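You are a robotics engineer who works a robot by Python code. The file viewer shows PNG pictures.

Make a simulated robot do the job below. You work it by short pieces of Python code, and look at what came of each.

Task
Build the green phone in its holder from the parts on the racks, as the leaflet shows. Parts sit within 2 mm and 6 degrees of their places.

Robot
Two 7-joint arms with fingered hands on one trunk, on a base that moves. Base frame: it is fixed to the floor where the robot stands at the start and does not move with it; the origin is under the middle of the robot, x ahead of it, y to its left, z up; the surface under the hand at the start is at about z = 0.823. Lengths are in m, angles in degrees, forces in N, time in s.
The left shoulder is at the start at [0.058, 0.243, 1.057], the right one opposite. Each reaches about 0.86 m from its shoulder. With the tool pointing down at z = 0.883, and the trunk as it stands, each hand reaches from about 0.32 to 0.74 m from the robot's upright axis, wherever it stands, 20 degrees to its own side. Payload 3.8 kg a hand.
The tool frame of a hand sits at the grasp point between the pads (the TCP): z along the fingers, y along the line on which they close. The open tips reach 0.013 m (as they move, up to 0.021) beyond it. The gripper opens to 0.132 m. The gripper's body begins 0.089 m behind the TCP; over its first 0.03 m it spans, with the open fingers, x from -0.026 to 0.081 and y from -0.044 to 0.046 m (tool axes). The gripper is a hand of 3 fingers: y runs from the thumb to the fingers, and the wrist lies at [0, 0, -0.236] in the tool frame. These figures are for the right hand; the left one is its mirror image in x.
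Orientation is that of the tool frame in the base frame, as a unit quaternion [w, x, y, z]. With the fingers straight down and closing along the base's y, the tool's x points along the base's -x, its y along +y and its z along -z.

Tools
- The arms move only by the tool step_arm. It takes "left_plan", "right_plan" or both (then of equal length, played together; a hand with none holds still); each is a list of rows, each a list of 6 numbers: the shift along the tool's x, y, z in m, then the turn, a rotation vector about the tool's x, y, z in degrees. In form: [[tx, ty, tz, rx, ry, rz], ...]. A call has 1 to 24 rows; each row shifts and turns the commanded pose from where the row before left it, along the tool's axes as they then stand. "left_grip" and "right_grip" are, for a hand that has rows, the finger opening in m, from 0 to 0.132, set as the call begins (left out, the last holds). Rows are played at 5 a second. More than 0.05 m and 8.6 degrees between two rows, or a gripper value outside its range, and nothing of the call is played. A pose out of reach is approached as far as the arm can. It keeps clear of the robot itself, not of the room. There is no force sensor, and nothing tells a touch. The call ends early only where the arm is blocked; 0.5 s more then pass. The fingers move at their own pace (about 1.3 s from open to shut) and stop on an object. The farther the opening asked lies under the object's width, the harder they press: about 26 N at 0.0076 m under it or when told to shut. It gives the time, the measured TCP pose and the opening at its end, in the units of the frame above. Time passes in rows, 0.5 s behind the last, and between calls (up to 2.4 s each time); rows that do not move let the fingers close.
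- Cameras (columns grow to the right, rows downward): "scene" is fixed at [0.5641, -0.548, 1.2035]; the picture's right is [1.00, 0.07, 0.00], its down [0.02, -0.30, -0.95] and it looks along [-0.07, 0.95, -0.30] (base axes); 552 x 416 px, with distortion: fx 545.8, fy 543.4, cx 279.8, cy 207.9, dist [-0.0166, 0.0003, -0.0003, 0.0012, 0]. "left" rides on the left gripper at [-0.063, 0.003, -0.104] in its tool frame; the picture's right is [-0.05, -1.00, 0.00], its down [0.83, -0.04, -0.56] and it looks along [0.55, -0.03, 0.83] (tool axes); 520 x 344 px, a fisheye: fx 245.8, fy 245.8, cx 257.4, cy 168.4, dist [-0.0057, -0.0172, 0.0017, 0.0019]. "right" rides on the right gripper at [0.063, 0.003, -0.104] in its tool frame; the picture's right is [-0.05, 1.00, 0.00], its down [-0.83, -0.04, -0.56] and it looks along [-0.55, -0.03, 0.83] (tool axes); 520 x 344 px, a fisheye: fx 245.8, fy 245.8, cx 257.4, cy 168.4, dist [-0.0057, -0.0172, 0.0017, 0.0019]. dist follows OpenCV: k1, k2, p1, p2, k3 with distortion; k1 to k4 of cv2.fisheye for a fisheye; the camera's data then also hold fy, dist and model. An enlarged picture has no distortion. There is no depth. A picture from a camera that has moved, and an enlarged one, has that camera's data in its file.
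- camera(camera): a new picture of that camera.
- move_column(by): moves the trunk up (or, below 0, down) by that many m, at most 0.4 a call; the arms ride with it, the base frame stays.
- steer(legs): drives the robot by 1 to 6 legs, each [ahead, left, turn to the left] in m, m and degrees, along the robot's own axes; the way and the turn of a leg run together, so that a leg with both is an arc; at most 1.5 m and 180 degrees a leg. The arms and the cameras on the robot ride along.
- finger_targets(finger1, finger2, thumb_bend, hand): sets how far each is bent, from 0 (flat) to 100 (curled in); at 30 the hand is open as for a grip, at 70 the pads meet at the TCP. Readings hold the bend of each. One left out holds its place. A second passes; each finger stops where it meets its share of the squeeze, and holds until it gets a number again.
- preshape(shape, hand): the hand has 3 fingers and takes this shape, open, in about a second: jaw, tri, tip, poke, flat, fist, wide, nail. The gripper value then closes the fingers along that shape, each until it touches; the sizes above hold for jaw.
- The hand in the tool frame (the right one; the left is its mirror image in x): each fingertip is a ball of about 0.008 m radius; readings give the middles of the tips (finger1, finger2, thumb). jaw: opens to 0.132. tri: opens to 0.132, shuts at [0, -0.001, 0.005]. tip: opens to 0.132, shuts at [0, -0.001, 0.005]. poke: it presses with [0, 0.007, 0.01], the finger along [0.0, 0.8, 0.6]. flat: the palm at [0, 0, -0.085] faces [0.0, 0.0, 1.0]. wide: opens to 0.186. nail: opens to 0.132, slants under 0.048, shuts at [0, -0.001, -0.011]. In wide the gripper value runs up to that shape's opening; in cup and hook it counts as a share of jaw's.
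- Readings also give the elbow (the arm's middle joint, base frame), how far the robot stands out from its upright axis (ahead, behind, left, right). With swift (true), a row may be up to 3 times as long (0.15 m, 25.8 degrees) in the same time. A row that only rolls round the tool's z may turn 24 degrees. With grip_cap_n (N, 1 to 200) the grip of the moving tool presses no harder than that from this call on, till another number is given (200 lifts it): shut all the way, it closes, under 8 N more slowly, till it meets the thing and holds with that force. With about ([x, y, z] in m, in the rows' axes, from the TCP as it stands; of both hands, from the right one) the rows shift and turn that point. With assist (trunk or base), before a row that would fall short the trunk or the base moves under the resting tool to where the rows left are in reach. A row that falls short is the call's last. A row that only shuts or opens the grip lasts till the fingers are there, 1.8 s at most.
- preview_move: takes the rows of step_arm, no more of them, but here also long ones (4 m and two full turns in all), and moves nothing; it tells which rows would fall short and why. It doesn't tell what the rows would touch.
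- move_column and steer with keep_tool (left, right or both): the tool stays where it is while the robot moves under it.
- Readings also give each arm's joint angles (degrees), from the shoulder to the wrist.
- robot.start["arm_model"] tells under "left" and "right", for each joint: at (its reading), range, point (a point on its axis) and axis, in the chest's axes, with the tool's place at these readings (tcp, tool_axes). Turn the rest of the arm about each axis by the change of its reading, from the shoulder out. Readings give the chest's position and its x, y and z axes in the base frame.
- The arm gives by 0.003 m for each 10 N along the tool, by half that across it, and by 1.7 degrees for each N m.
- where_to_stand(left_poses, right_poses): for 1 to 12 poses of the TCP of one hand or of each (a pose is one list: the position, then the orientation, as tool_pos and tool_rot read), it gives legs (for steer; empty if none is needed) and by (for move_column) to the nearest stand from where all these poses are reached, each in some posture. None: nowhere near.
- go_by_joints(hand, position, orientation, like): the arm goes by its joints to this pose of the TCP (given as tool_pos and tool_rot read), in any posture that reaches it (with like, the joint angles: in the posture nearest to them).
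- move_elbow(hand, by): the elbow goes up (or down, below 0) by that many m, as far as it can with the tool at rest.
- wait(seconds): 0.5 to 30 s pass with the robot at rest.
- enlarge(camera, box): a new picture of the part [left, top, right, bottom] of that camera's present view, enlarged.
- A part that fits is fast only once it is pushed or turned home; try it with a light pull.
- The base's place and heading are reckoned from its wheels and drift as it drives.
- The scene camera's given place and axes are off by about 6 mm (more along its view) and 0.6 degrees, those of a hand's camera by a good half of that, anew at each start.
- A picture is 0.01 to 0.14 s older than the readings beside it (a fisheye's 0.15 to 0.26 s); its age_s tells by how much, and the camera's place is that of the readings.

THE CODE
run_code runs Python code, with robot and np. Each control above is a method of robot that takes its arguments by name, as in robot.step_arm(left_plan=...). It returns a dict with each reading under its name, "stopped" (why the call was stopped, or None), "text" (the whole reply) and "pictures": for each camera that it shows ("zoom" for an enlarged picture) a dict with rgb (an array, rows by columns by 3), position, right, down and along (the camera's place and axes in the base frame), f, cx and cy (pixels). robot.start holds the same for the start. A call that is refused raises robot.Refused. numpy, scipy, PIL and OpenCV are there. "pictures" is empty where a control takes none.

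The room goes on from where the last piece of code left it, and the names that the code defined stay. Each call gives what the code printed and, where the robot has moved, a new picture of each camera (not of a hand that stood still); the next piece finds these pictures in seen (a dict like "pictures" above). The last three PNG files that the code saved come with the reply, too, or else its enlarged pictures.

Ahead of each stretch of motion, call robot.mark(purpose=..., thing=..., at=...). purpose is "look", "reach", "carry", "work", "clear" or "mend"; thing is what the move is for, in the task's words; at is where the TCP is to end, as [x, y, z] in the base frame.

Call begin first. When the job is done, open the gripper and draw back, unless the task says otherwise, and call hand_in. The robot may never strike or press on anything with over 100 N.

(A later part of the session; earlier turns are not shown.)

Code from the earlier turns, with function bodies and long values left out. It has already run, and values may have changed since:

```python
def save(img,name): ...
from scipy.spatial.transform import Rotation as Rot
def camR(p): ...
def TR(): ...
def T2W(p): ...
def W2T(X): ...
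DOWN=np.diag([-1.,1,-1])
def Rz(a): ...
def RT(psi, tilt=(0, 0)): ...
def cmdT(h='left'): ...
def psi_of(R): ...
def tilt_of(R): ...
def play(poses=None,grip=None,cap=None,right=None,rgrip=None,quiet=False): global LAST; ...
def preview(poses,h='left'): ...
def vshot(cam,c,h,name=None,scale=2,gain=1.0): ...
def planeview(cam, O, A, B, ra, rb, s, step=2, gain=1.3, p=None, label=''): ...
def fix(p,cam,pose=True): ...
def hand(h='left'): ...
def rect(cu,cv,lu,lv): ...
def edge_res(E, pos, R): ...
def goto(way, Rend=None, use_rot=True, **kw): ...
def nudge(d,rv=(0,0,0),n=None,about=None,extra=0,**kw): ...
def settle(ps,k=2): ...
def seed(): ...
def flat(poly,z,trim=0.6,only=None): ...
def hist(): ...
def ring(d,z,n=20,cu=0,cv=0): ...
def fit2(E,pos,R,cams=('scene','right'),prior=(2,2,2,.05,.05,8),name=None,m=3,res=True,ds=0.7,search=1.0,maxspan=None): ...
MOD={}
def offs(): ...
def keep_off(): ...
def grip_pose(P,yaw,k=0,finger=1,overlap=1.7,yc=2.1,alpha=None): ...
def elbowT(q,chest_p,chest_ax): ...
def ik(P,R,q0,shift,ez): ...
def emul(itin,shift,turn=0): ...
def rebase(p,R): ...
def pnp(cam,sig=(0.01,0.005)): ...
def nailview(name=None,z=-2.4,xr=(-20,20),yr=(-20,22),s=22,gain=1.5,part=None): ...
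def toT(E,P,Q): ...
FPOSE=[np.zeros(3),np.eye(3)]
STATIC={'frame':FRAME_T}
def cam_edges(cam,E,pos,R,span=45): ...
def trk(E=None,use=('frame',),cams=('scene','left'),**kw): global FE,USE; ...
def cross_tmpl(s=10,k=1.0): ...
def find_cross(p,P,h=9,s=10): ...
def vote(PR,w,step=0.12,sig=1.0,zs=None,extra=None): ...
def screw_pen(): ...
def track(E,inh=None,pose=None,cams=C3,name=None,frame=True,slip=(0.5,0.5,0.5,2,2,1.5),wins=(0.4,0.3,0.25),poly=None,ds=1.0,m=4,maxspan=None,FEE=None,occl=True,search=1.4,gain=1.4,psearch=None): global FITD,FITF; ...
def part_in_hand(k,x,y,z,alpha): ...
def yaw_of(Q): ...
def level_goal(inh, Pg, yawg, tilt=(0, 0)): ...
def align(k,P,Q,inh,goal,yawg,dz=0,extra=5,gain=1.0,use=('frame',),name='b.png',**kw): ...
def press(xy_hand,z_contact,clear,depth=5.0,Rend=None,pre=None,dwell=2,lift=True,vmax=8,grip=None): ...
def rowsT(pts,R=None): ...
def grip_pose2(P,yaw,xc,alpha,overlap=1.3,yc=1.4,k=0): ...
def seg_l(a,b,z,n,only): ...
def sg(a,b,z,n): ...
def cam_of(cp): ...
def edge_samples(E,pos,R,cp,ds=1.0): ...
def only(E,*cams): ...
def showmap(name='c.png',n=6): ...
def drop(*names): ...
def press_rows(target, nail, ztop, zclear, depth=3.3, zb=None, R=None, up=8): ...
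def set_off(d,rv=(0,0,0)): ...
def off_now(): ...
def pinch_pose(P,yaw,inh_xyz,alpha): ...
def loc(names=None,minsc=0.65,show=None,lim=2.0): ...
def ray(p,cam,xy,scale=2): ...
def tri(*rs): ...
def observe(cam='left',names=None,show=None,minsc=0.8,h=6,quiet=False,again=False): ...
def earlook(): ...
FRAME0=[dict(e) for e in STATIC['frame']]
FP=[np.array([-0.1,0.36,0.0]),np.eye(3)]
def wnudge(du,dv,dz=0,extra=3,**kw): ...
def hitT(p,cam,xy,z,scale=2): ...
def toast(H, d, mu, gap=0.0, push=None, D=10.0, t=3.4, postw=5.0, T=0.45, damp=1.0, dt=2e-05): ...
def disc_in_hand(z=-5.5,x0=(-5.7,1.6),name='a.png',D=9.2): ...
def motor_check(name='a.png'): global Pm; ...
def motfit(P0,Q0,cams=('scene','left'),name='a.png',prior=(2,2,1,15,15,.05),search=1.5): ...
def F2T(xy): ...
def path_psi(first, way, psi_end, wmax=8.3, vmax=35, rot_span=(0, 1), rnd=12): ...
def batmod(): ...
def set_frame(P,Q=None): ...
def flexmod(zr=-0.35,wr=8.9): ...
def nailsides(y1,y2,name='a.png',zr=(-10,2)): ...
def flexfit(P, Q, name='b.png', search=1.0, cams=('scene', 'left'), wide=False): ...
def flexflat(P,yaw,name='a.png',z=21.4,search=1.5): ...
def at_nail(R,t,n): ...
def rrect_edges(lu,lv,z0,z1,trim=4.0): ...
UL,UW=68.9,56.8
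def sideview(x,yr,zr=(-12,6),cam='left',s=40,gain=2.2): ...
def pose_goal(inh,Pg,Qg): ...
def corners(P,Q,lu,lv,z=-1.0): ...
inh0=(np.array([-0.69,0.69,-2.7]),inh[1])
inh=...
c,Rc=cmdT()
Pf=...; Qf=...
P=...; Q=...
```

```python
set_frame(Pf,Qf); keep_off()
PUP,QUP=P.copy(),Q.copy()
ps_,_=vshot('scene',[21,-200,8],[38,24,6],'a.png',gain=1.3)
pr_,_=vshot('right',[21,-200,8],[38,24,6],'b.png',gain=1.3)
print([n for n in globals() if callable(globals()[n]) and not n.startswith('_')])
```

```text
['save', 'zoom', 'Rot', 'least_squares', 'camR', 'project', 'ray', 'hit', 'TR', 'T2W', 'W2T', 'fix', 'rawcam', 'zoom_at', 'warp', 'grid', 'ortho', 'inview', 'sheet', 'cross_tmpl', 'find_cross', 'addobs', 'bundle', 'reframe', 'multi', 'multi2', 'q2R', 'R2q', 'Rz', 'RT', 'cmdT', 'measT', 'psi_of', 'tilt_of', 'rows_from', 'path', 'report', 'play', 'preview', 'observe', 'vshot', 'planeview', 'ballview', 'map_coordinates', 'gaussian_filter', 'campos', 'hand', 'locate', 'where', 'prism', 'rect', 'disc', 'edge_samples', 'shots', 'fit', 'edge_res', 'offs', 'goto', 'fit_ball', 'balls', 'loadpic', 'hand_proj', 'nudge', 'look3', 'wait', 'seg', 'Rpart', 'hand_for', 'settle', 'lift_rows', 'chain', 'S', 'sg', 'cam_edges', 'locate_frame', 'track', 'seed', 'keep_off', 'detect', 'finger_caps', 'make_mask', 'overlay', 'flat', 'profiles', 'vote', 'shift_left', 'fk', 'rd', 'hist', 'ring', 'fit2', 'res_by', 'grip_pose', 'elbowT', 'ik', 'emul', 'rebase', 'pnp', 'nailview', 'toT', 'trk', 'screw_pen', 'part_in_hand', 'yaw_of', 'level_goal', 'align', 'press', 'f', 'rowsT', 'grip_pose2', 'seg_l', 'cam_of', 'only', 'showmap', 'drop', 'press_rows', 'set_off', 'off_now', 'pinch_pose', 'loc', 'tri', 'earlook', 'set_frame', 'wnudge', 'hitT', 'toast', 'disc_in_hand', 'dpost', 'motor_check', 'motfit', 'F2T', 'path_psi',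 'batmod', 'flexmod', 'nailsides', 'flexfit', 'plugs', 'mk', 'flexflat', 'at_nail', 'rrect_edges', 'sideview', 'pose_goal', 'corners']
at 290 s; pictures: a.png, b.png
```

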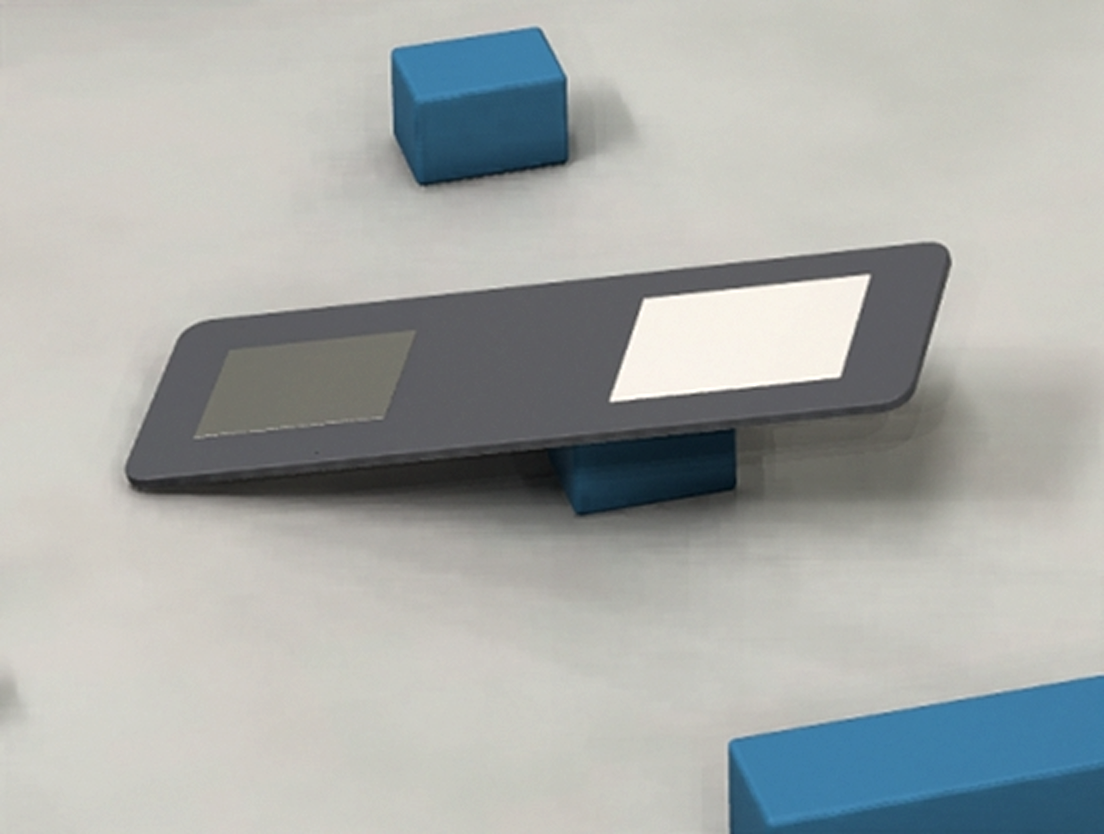

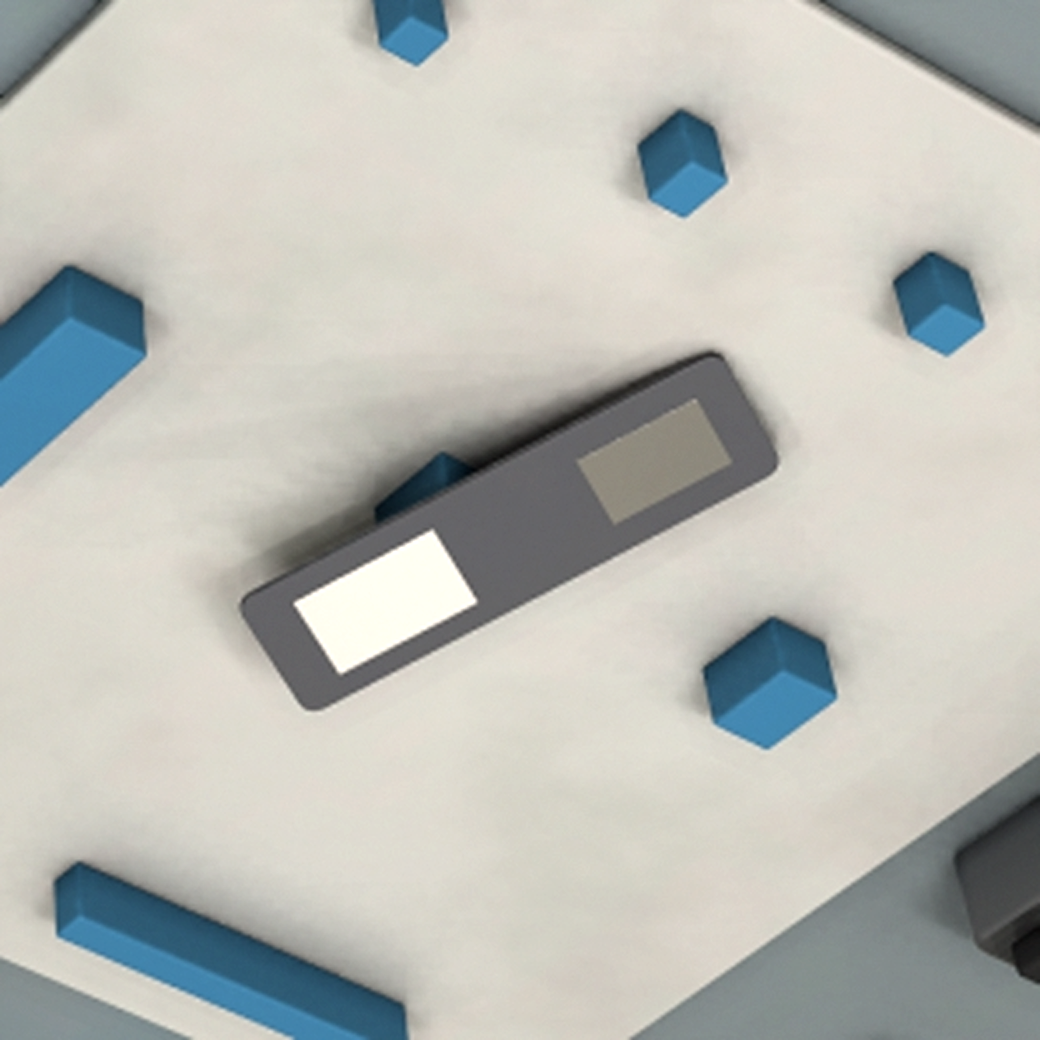

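```python
def tri2(obs):
    A=np.zeros((3,3)); b=np.zeros(3); L=[]
    for p,cam,uv in obs:
        q=fix(p,cam); uv=(np.array(uv,float)+.5)/2-.5
        d=camR(q).T@np.array([(uv[0]-q['cx'])/q['f'],(uv[1]-q['cy'])/q['f'],1]); d=TR().T@d; d/=np.linalg.norm(d); o=W2T(q['position'])
        M=np.eye(3)-np.outer(d,d); A+=M; b+=M@o; L.append((M,o))
    X=np.linalg.solve(A,b); return X,[round(float(np.linalg.norm(M@(X-o))),2) for M,o in L]
S_=[(194,438),(384,417),(416,331),(229,351),(609,402),(841,376),(871,274),(644,298)]
R_=[(697,398),(577,461),(615,525),(732,463),(434,529),(293,602),(340,675),(478,601)]
X=[]
for a,b in zip(S_,R_):
    x,r=tri2([(ps_,'scene',a),(pr_,'right',b)]); X.append(x); print(x.round(2),r)
X=np.array(X); c0=X.mean(0); U_,s_,Vt=np.linalg.svd(X-c0); n=Vt[2]*np.sign(Vt[2][2]); ex=(X[1]-X[0])+(X[2]-X[3])+(X[5]-X[4])+(X[6]-X[7])+(X[5]-X[0])+(X[6]-X[3]); ex-=n*(ex@n); ex/=np.linalg.norm(ex)
QL=np.c_[ex,np.cross(n,ex),n]; print(s_,((X-c0)@QL).round(2),yaw_of(QL),np.degrees(Rot.from_matrix(QL@Rz(-yaw_of(QL))).as_rotvec()))
im=planeview('scene',c0,QL[:,0],-QL[:,1],(-40,40),(-14,14),18,step=2,gain=1.5); im2=planeview('right',c0,QL[:,0],-QL[:,1],(-40,40),(-14,14),18,step=2,gain=1.5)
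save(np.vstack([im,im2]),'a.png')
```

```text
[  -8.09 -192.6     5.36] [0.01, 0.01]
[   6.47 -200.54    9.3 ] [0.02, 0.02]
[  11.8  -189.71   10.53] [0.1, 0.1]
[  -2.83 -182.25    6.94] [0.08, 0.08]
[  23.33 -210.4    13.4 ] [0.01, 0.01]
[  40.56 -219.79   18.01] [0.09, 0.09]
[  46.78 -207.23   19.56] [0.03, 0.03]
[  29.48 -198.15   15.11] [0.09, 0.09]
[60.4967 18.365   0.232 ] [[-27.8   -5.89  -0.09]
 [-10.76  -6.05   0.11]
 [-10.85   6.09  -0.06]
 [-27.65   5.84   0.1 ]
 [  9.18  -6.88  -0.11]
 [ 29.34  -7.08   0.08]
 [ 29.29   7.03  -0.01]
 [  9.26   6.93  -0.02]] -27.964068977419412 [  0.0558 -14.4663   0.7644]
at 290 s; pictures: a.png
```

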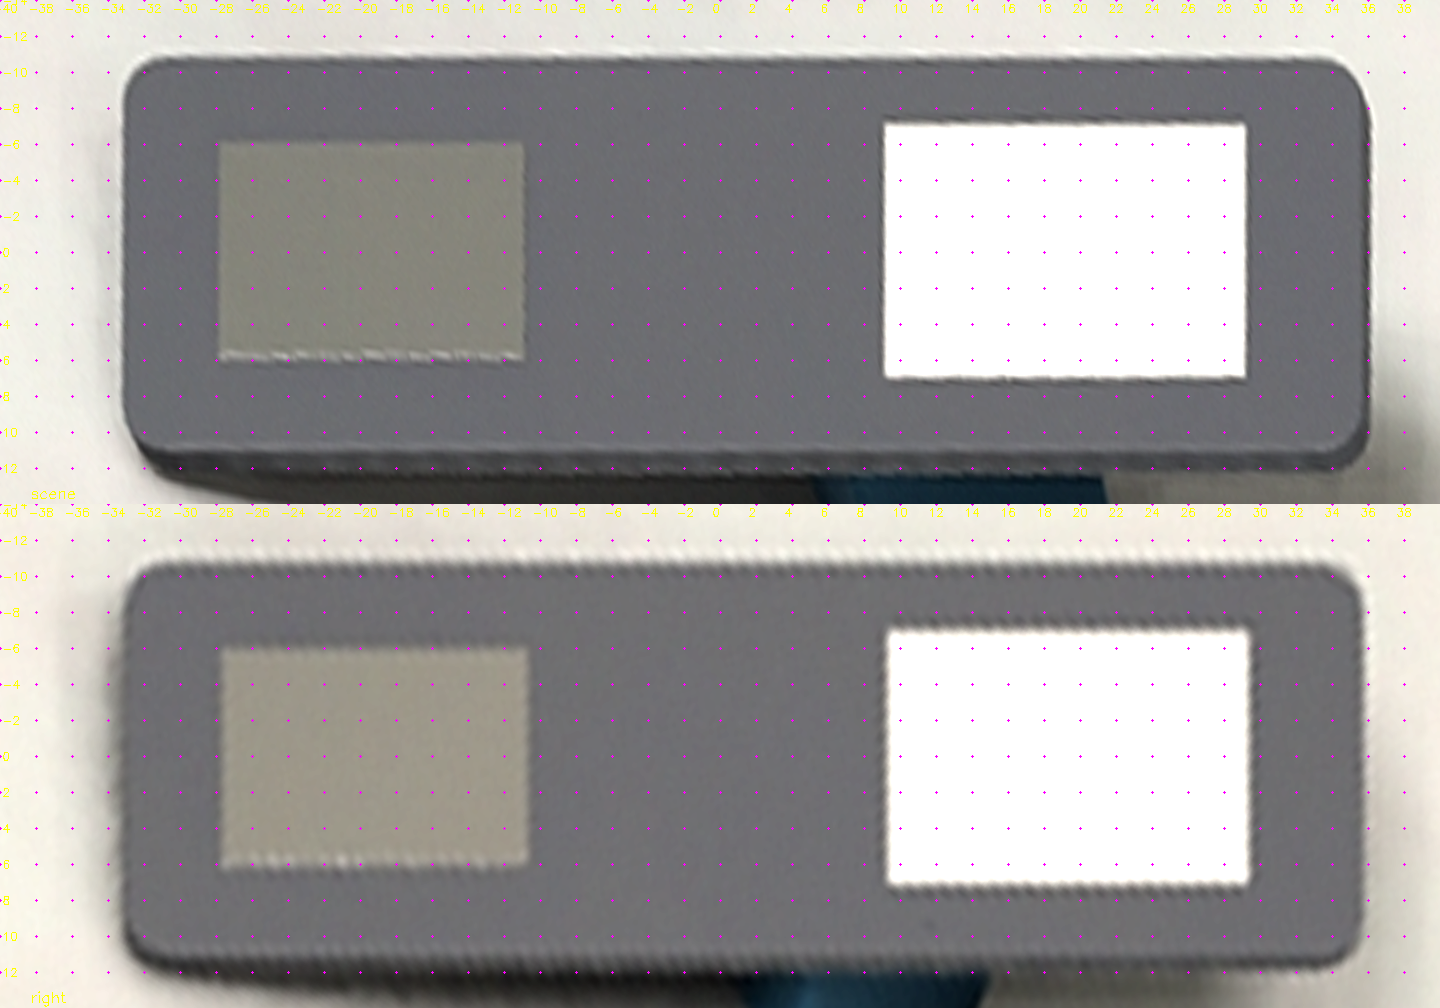

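```python
LL,LW=68.85,21.7
EL=rrect_edges(LL,LW,-1.0,0,trim=3.5)+flat(rect(-20.62,0,16.95,12.0),0.0)+flat(rect(17.9,0,20.1,14.1),0.0)
PL,QL,pics=fit2(EL,c0+QL@[1.35,0,0],QL,cams=('scene','right'),prior=(1,1,1,2,2,2),maxspan=40,search=0)
edge_res(EL,PL,QL); MOD['low']=EL
RgL=QL@RT(0,(-0.8,0)); gL=PL-RgL@[0.3,0.8,-4.0]; print(gL,psi_of(RgL),tilt_of(RgL))
robot.mark(purpose='work',thing='upper inner cover',at=T2W([-1,49.3,20.2]).tolist())
set_off((0.4,-2.6,-2.0),off_now()[1])
Rg=RT(0.3,(-0.3,0))
ps=goto([[-1,49.3,24]],Rg,vmax=4,n=2)+rowsT([[-1,49.3,z] for z in (21.5,19.8,18.2,16.6,15.2,15.2,15.2,17.5,20.5,26)],Rg)
play(ps,grip=35,cap=200)
robot.mark(purpose='reach',thing='lower inner cover',at=T2W(gL).tolist())
nL=QL[:,2]
ps=goto([[-1,45,44],[8,-120,50],gL+nL*30,gL+nL*12],RgL,vmax=32,rot_span=(0.1,0.85))
ps=settle(ps,3); print(len(ps)); preview(ps); play(ps,grip=21)
loc(lim=0.8)
P,Q,pics=fit2(EL,PL,QL,cams=('scene','left'),prior=(1,1,1,2,2,2),name='a.png',maxspan=40,search=0)
edge_res(EL,P,Q); p,R=hand(); print(p.round(2),(R.T@(P-p)).round(2),np.degrees(Rot.from_matrix(R@RgL.T).as_rotvec()).round(2),off_now())
```

```text
fit [  19.49 -200.98   12.69] yaw -27.94 tilt [  0.05 -14.45] [('scene', 183, 177), ('scene', 199, 197), ('right', 149, 135), ('right', 181, 172)]
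0 [34.4 -7.4] [34.4  7.4] {'scene': (-0.03, 21), 'right': (-0.06, 21)}
1 [30.9 10.8] [-30.9  10.8] {'scene': (-0.05, 88), 'right': (-0.0, 88)}
2 [-34.4   7.4] [-34.4  -7.4] {'scene': (0.02, 21), 'right': (0.31, 5)}
3 [-30.9 -10.8] [ 30.9 -10.8] {'scene': (0.07, 88), 'right': (0.0, 52)}
4 [-12.1  -5.4] [-12.1   5.4] {'scene': (-0.03, 15), 'right': (0.07, 15)}
5 [-12.7   6. ] [-28.5   6. ] {'scene': (0.05, 22), 'right': (0.08, 22)}
6 [-29.1   5.4] [-29.1  -5.4] {'scene': (-0.01, 15), 'right': (-0.07, 15)}
7 [-28.5  -6. ] [-12.7  -6. ] {'scene': (-0.04, 22), 'right': (0.0, 22)}
8 [28.  -6.4] [28.   6.4] {'scene': (-0.01, 18), 'right': (0.0, 18)}
9 [27.4  7. ] [8.4 7. ] {'scene': (0.06, 27), 'right': (-0.0, 27)}
10 [7.8 6.4] [ 7.8 -6.4] {'scene': (-0.04, 18), 'right': (-0.07, 18)}
11 [ 8.4 -7. ] [27.4 -7. ] {'scene': (-0.16, 27), 'right': (-0.08, 27)}
[  20.3677 -201.8669    8.7983] -26.595577624441948 [ -0.4876 -14.087 ]
left t 292.7 meas [-3.54 48.19 26.29] psi 0.40 tilt [-0.47 -0.03] | cmd [-1.4 51.9 28. ] psi 0.65 | w 0.0348 stopped None
   tips [[-11.6, 26.2, -10.7], [12.5, 26.1, -9.8], [-0.1, -28.0, -12.4]] bend [63.0, 63.0, 48.0] q [-42.9, 87.0, 66.5, 119.7, -83.2, 84.6, -50.8]
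14
left t 295.6 meas [  13.16 -203.65   22.59] psi -26.18 tilt [ -0.33 -13.76] | cmd [  16.97 -199.3    22.42] psi -26.27 | w 0.0214 stopped None
   tips [[-11.7, 19.4, -10.6], [11.6, 17.5, -11.1], [0.7, -18.5, -12.6]] bend [69.0, 70.0, 53.0] q [-39.9, 127.6, 66.2, 131.4, -94.1, 68.6, -24.5]
weak screws [] dropped []
left located by ['s1', 's4', 'm1'] res [0.01 0.02 0.02] vs seed [ 0.04 -0.05  0.32] [ 0.79  2.05 -0.06]
fit [  19.14 -200.81   12.63] yaw -28.10 tilt [ -0.13 -14.49] [('scene', 68, 42), ('scene', 142, 130), ('left', 183, 158), ('left', 199, 199)]
0 [34.4 -7.4] [34.4  7.4] {'left': (-0.02, 21)}
1 [30.9 10.8] [-30.9  10.8] {'scene': (-0.05, 64), 'left': (0.05, 88)}
2 [-34.4   7.4] [-34.4  -7.4] {'scene': (-0.16, 3), 'left': (0.04, 21)}
3 [-30.9 -10.8] [ 30.9 -10.8] {'scene': (0.14, 59), 'left': (0.09, 88)}
4 [-12.1  -5.4] [-12.1   5.4] {'scene': (-0.07, 8), 'left': (0.04, 15)}
5 [-12.7   6. ] [-28.5   6. ] {'scene': (-0.11, 8), 'left': (0.02, 22)}
6 [-29.1   5.4] [-29.1  -5.4] {'scene': (-0.13, 5), 'left': (0.01, 15)}
7 [-28.5  -6. ] [-12.7  -6. ] {'scene': (0.04, 9), 'left': (-0.05, 22)}
8 [28.  -6.4] [28.   6.4] {'left': (-0.02, 18)}
9 [27.4  7. ] [8.4 7. ] {'scene': (0.06, 27), 'left': (-0.03, 27)}
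10 [7.8 6.4] [ 7.8 -6.4] {'left': (-0.05, 18)}
11 [ 8.4 -7. ] [27.4 -7. ] {'scene': (-0.12, 27), 'left': (-0.06, 27)}
[  15.19 -201.98   21.15] [-1.01  1.9   9.22] [ 0.06 -0.01  0.32] (array([-1.79, -2.68, -1.27]), array([-0.02, -0.2 , -0.03]))
at 296 s; pictures: scene, left, a.png
```

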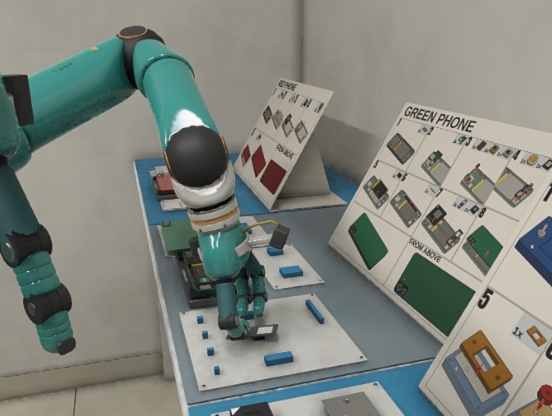

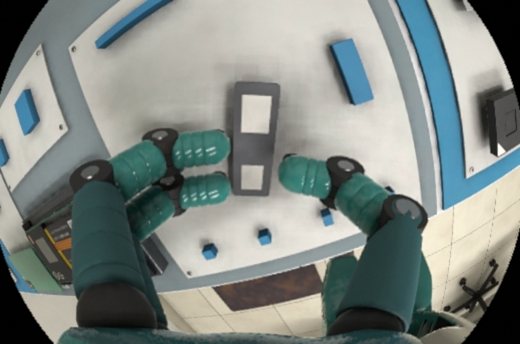

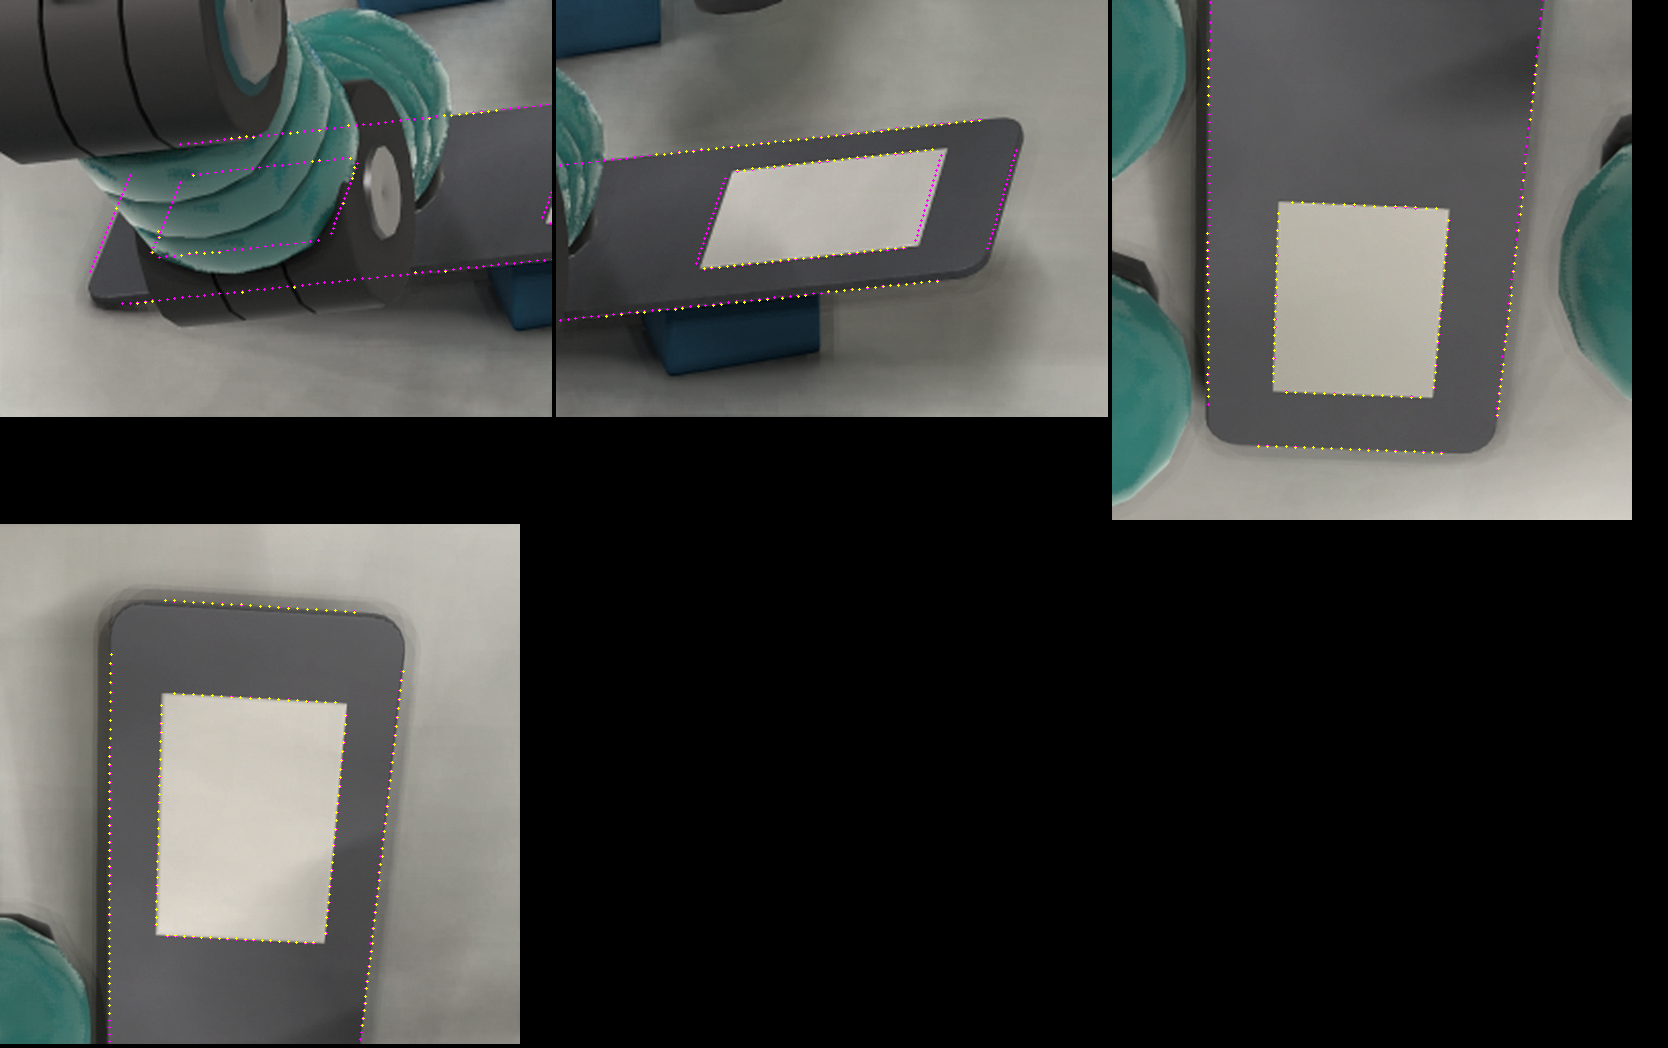

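```python
print(FPOSE)
def hand_by(E,Pp,Qp,search=0.8):
    # place of the hand from a part whose pose is known (screws count as well)
    global FPOSE
    keep=FPOSE; FPOSE=(np.array(Pp),np.array(Qp)); STATIC['tmp']=E
    try: trk(None,use=['tmp'],search=search)
    finally: FPOSE=keep
    keep_off(); p,R=hand(); print('part in hand',(R.T@(Pp-p)).round(2),'turn',np.degrees(Rot.from_matrix(R.T@Qp@DOWN).as_rotvec()).round(2))
hand_by(EL,PL,QL)
ps=settle(goto([gL+nL*4,gL+nL*0.15],RgL,vmax=4),4); play(ps)
loc(lim=0.8); hand_by(EL,PL,QL)
save(np.hstack([sideview(-4.0,(-24,-6)),sideview(-16.3,(6,24))]),'a.png')
p,R=hand(); vshot('scene',p,16,'b.png',gain=1.8)
```

```text
[array([0., 0., 0.]), array([[1., 0., 0.],
       [0., 1., 0.],
       [0., 0., 1.]])]

HAND [  15.21 -201.98   21.15] psi -26.27 [ -0.34 -14.1 ] -cmd [-1.76 -2.68 -1.27] vs seed [ 0.03 -0.01 -0.  ] map 0 0 ['s1', 's4', 'm1']
part in hand [-1.38  1.9   9.23] turn [-0.67 -0.06  0.3 ]
left t 297.3 meas [  18.12 -202.42   10.79] psi -26.63 tilt [ -0.58 -13.92] | cmd [  22.09 -199.18   10.22] psi -26.59 | w 0.0214 stopped None
   tips [[-11.7, 19.4, -10.6], [11.6, 17.5, -11.1], [0.7, -18.5, -12.6]] bend [69.0, 70.0, 53.0] q [-42.7, 128.0, 66.8, 130.6, -96.1, 67.4, -24.9]
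weak screws [] dropped []
left located by ['s1', 's4', 'm1', 'm2'] res [0.01 0.02 0.01 0.02] vs seed [ 0.08  0.02 -0.08] [ 0.27 -0.02 -0.16]

HAND [  20.16 -202.07    9.1 ] psi -26.68 [ -0.48 -14.  ] -cmd [-1.93 -2.89 -1.12] vs seed [ 0.   -0.   -0.01] map 0 0 ['s1', 's4', 'm1', 'm2']
part in hand [ 0.29  1.04 -3.66] turn [-0.83 -0.08 -0.08]
at 297 s; pictures: scene, left, a.png, b.png
```

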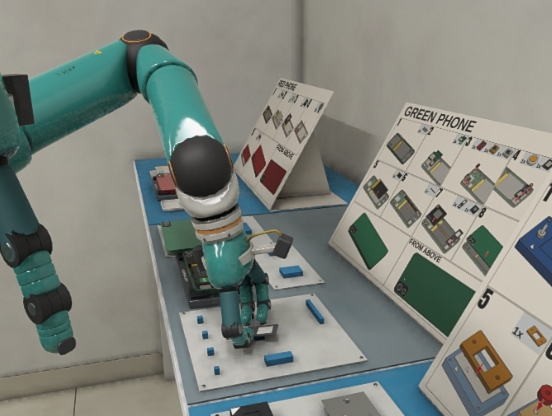

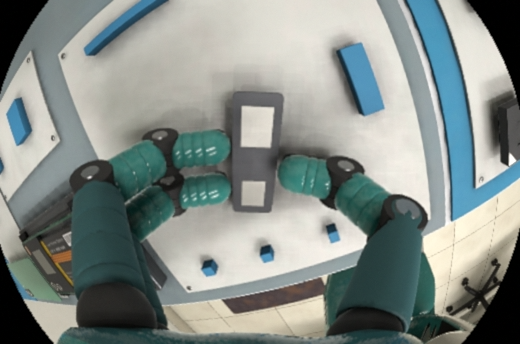

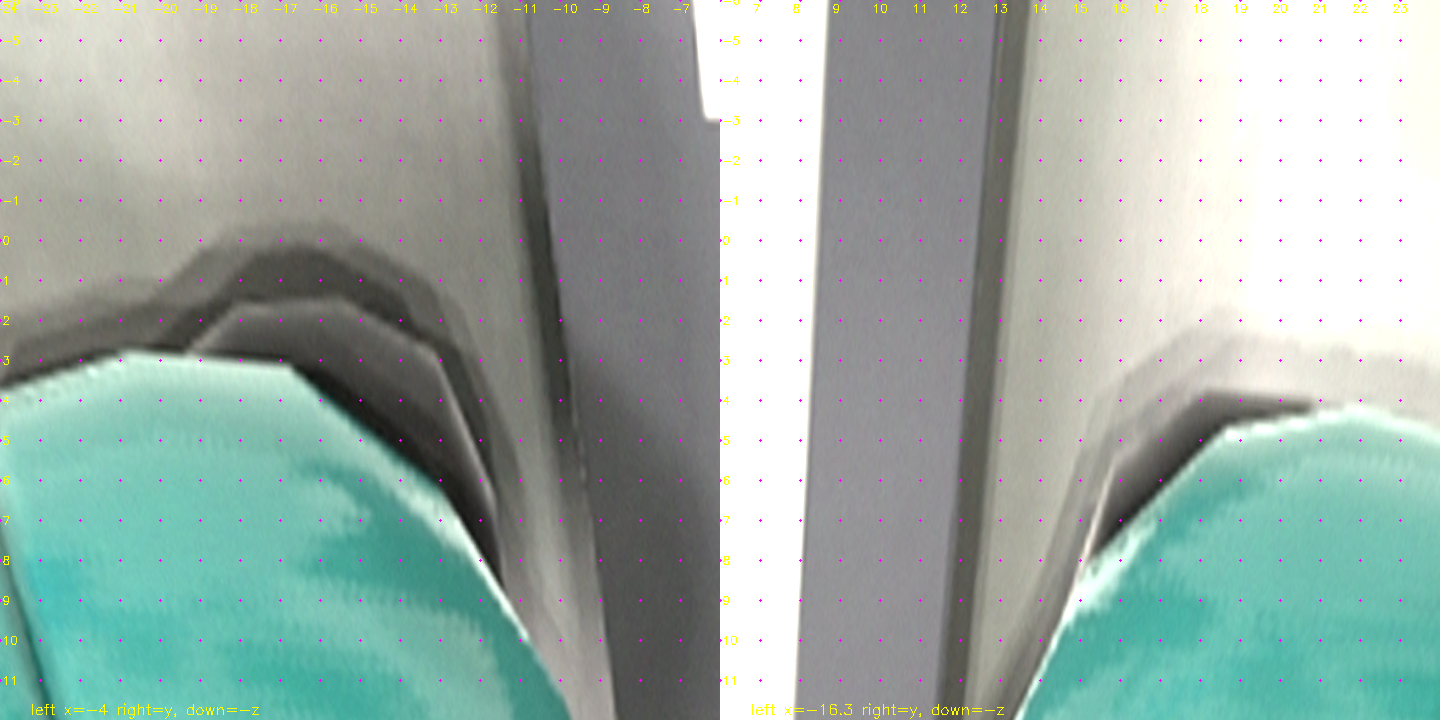

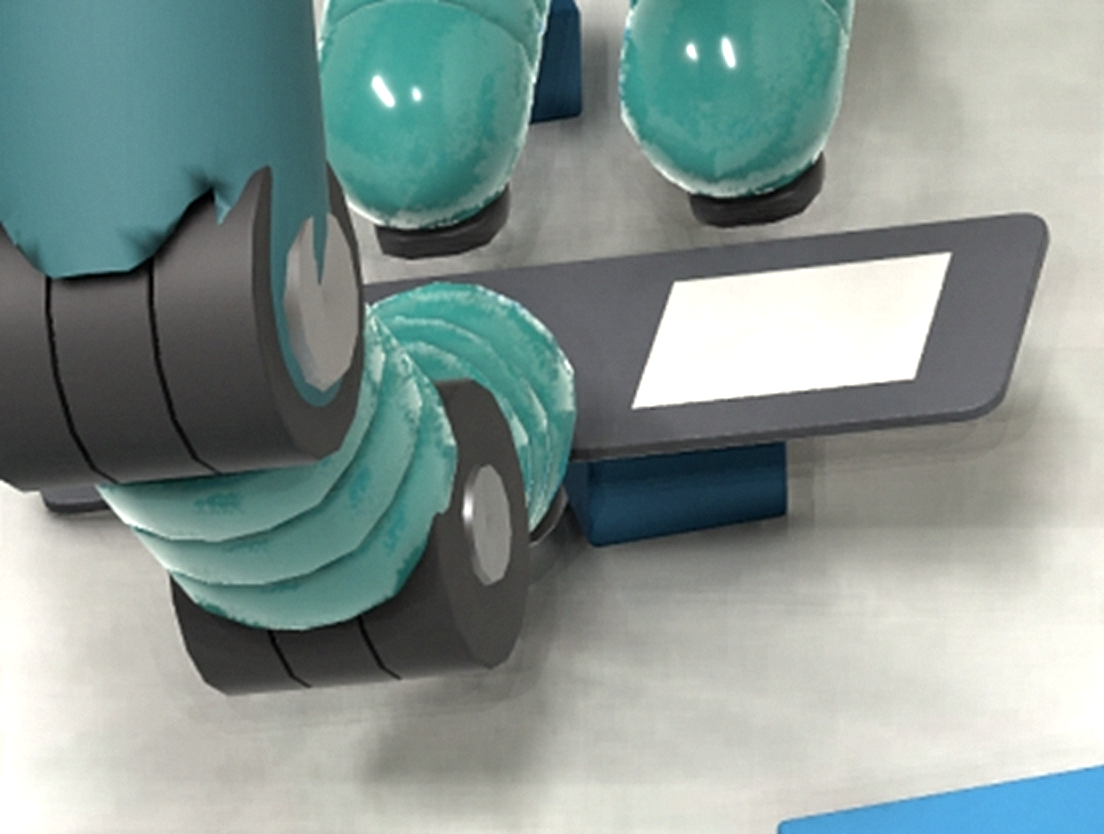

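```python
p,R=hand(); ex,ey,ez=R.T
im=planeview('scene',p+ey*15.0,-ex,ez,(-20,20),(-8,3),36,step=1,gain=2.4,label='y=15: right=-x, down=z')
im2=planeview('scene',p+ey*(1.04+10.85),-ex,ez,(-20,20),(-8,3),36,step=1,gain=2.4,label='y=11.9 (strip edge)')
save(np.vstack([im,im2]),'a.png')
nailview('b.png',z=-3.2,xr=(-20,20),yr=(-24,24),s=24,gain=2.0)
```

```text
at 297 s; pictures: a.png, b.png
```

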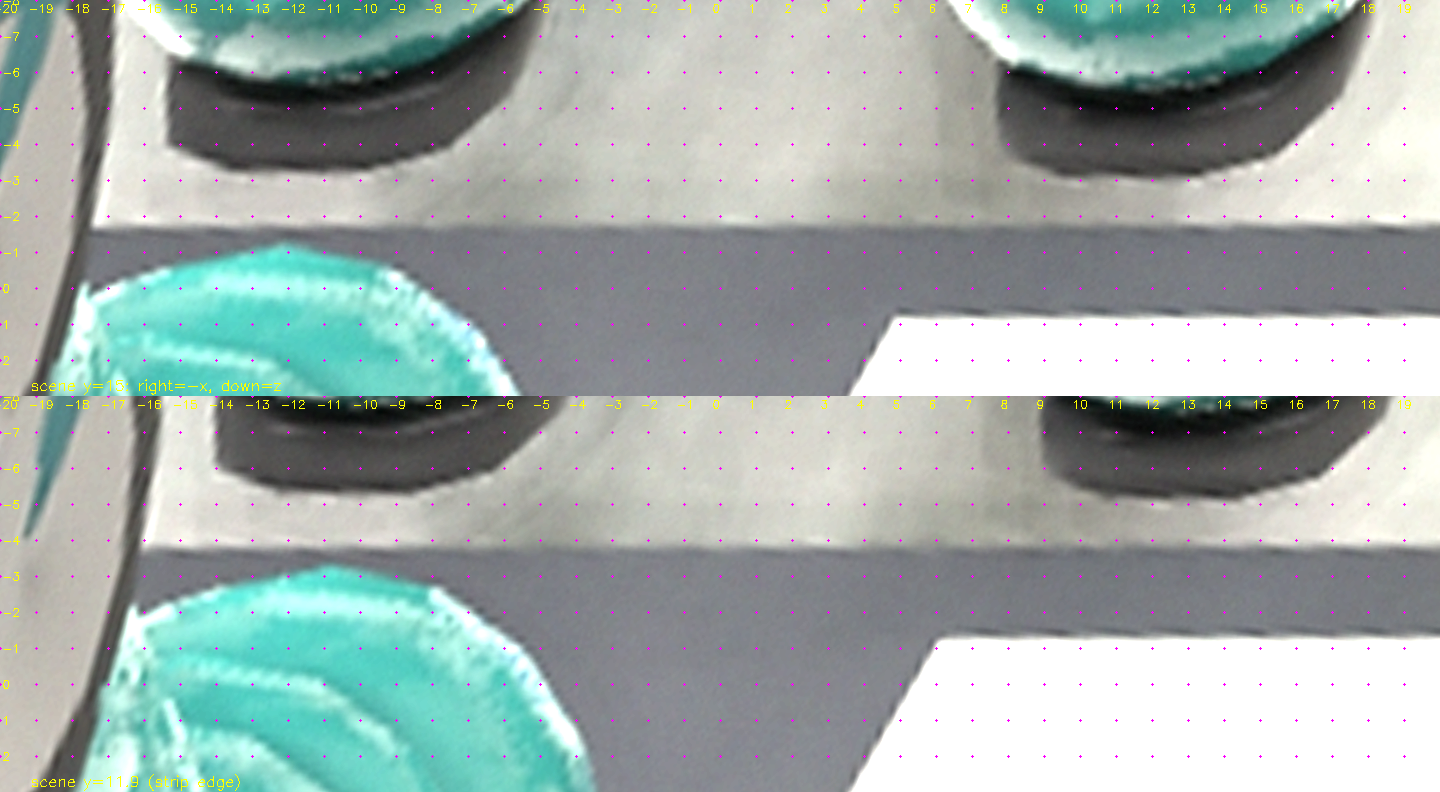

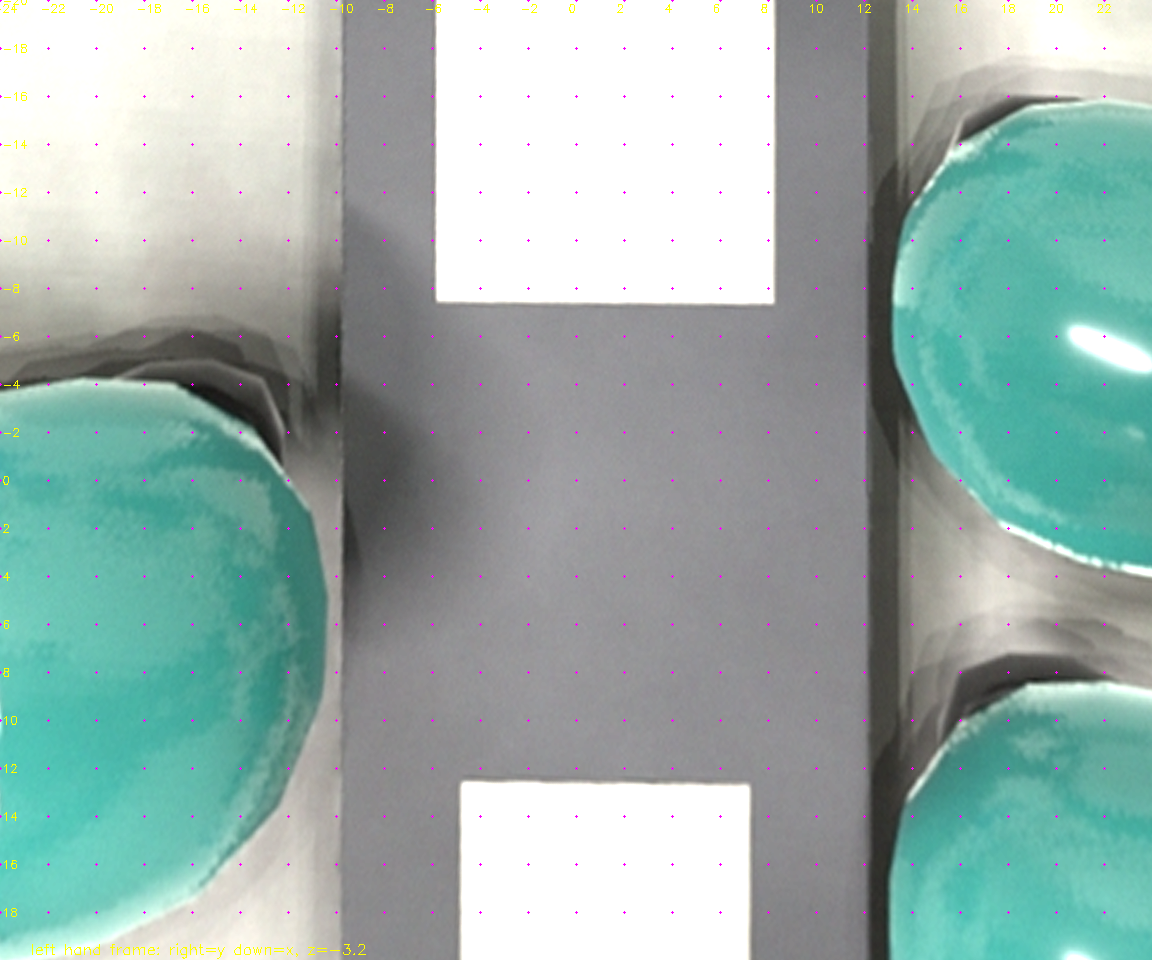

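```python
nudge(-nL*0.6,n=1,extra=2)
loc(lim=0.8); p,R=hand(); print((R.T@(PL-p)).round(2))
ex,ey,ez=R.T
im=planeview('scene',p+ey*15.0,-ex,ez,(-20,20),(-8,3),36,step=1,gain=2.4,label='y=15: right=-x, down=z'); save(im,'a.png')
```

```text
left t 298.0 meas [  19.52 -202.95    8.29] psi -26.63 tilt [ -0.58 -13.92] | cmd [  22.24 -199.18    9.64] psi -26.59 | w 0.0214 stopped None
   tips [[-11.7, 19.4, -10.6], [11.6, 17.5, -11.1], [0.7, -18.5, -12.6]] bend [69.0, 70.0, 53.0] q [-42.8, 128.1, 66.7, 130.6, -96.3, 67.3, -24.7]
weak screws [] dropped []
left located by ['s1', 's4', 'm1', 'm2'] res [0.   0.01 0.01 0.02] vs seed [0.   0.02 0.01] [ 0.12 -0.04  0.51]
[ 0.04  1.13 -4.7 ]
at 298 s; pictures: scene, a.png
```

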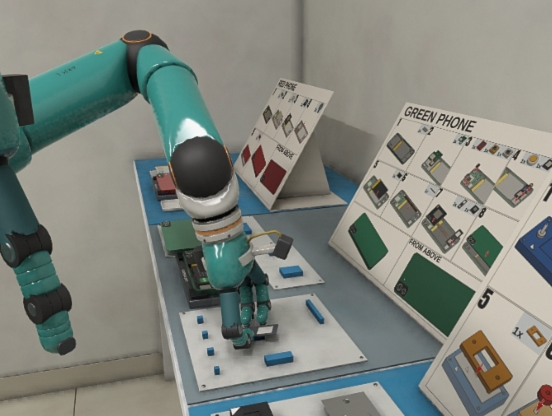

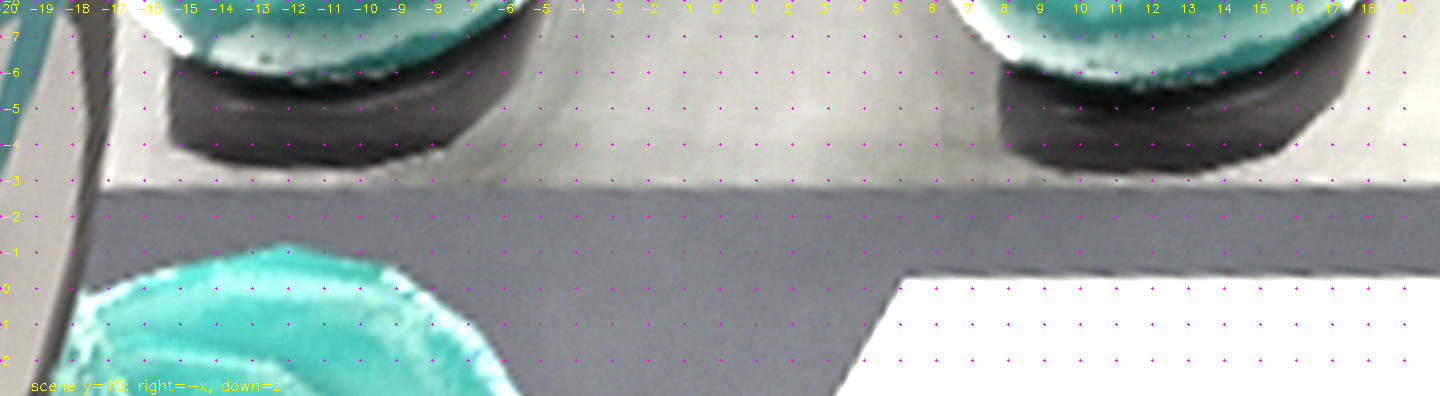

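```python
play([cmdT()]*3,grip=6,cap=3)
loc(lim=0.8)
P,Q,pics=fit2(EL,PL,QL,cams=('scene','left'),prior=(1,1,1,3,3,3),name='a.png',maxspan=40,search=0.8)
p,R=hand(); inh=(R.T@(P-p),R.T@Q); print(inh[0].round(2),np.degrees(Rot.from_matrix(inh[1]@DOWN).as_rotvec()).round(2))
vshot('scene',p,16,'b.png',gain=1.8)
nailview('c.png',z=-4.5,xr=(-20,20),yr=(-24,24),s=24,gain=2.0)
```

```text
left t 299.2 meas [  19.39 -203.01    8.39] psi -26.75 tilt [ -0.55 -13.81] | cmd [  22.24 -199.18    9.64] psi -26.59 | w 0.0145 stopped None
   tips [[-11.7, 14.6, -10.1], [11.7, 15.2, -11.2], [-0.5, -17.1, -10.6]] bend [71.0, 71.0, 55.0] q [-42.8, 128.1, 66.7, 130.6, -96.2, 67.3, -24.8]
weak screws [] dropped []
left located by ['s1', 's4', 'm1', 'm2'] res [0.01 0.02 0.01 0.02] vs seed [ 0.01 -0.    0.  ] [-0.    0.02 -0.03]
fit [  19.47 -200.91   12.6 ] yaw -27.83 tilt [ -0.37 -14.43] [('scene', 63, 39), ('scene', 190, 175), ('left', 162, 131), ('left', 186, 175)]
[ 0.09  1.17 -4.57] [-0.42 -0.27 -0.2 ]
at 299 s; pictures: scene, left, a.png, b.png, c.png
```

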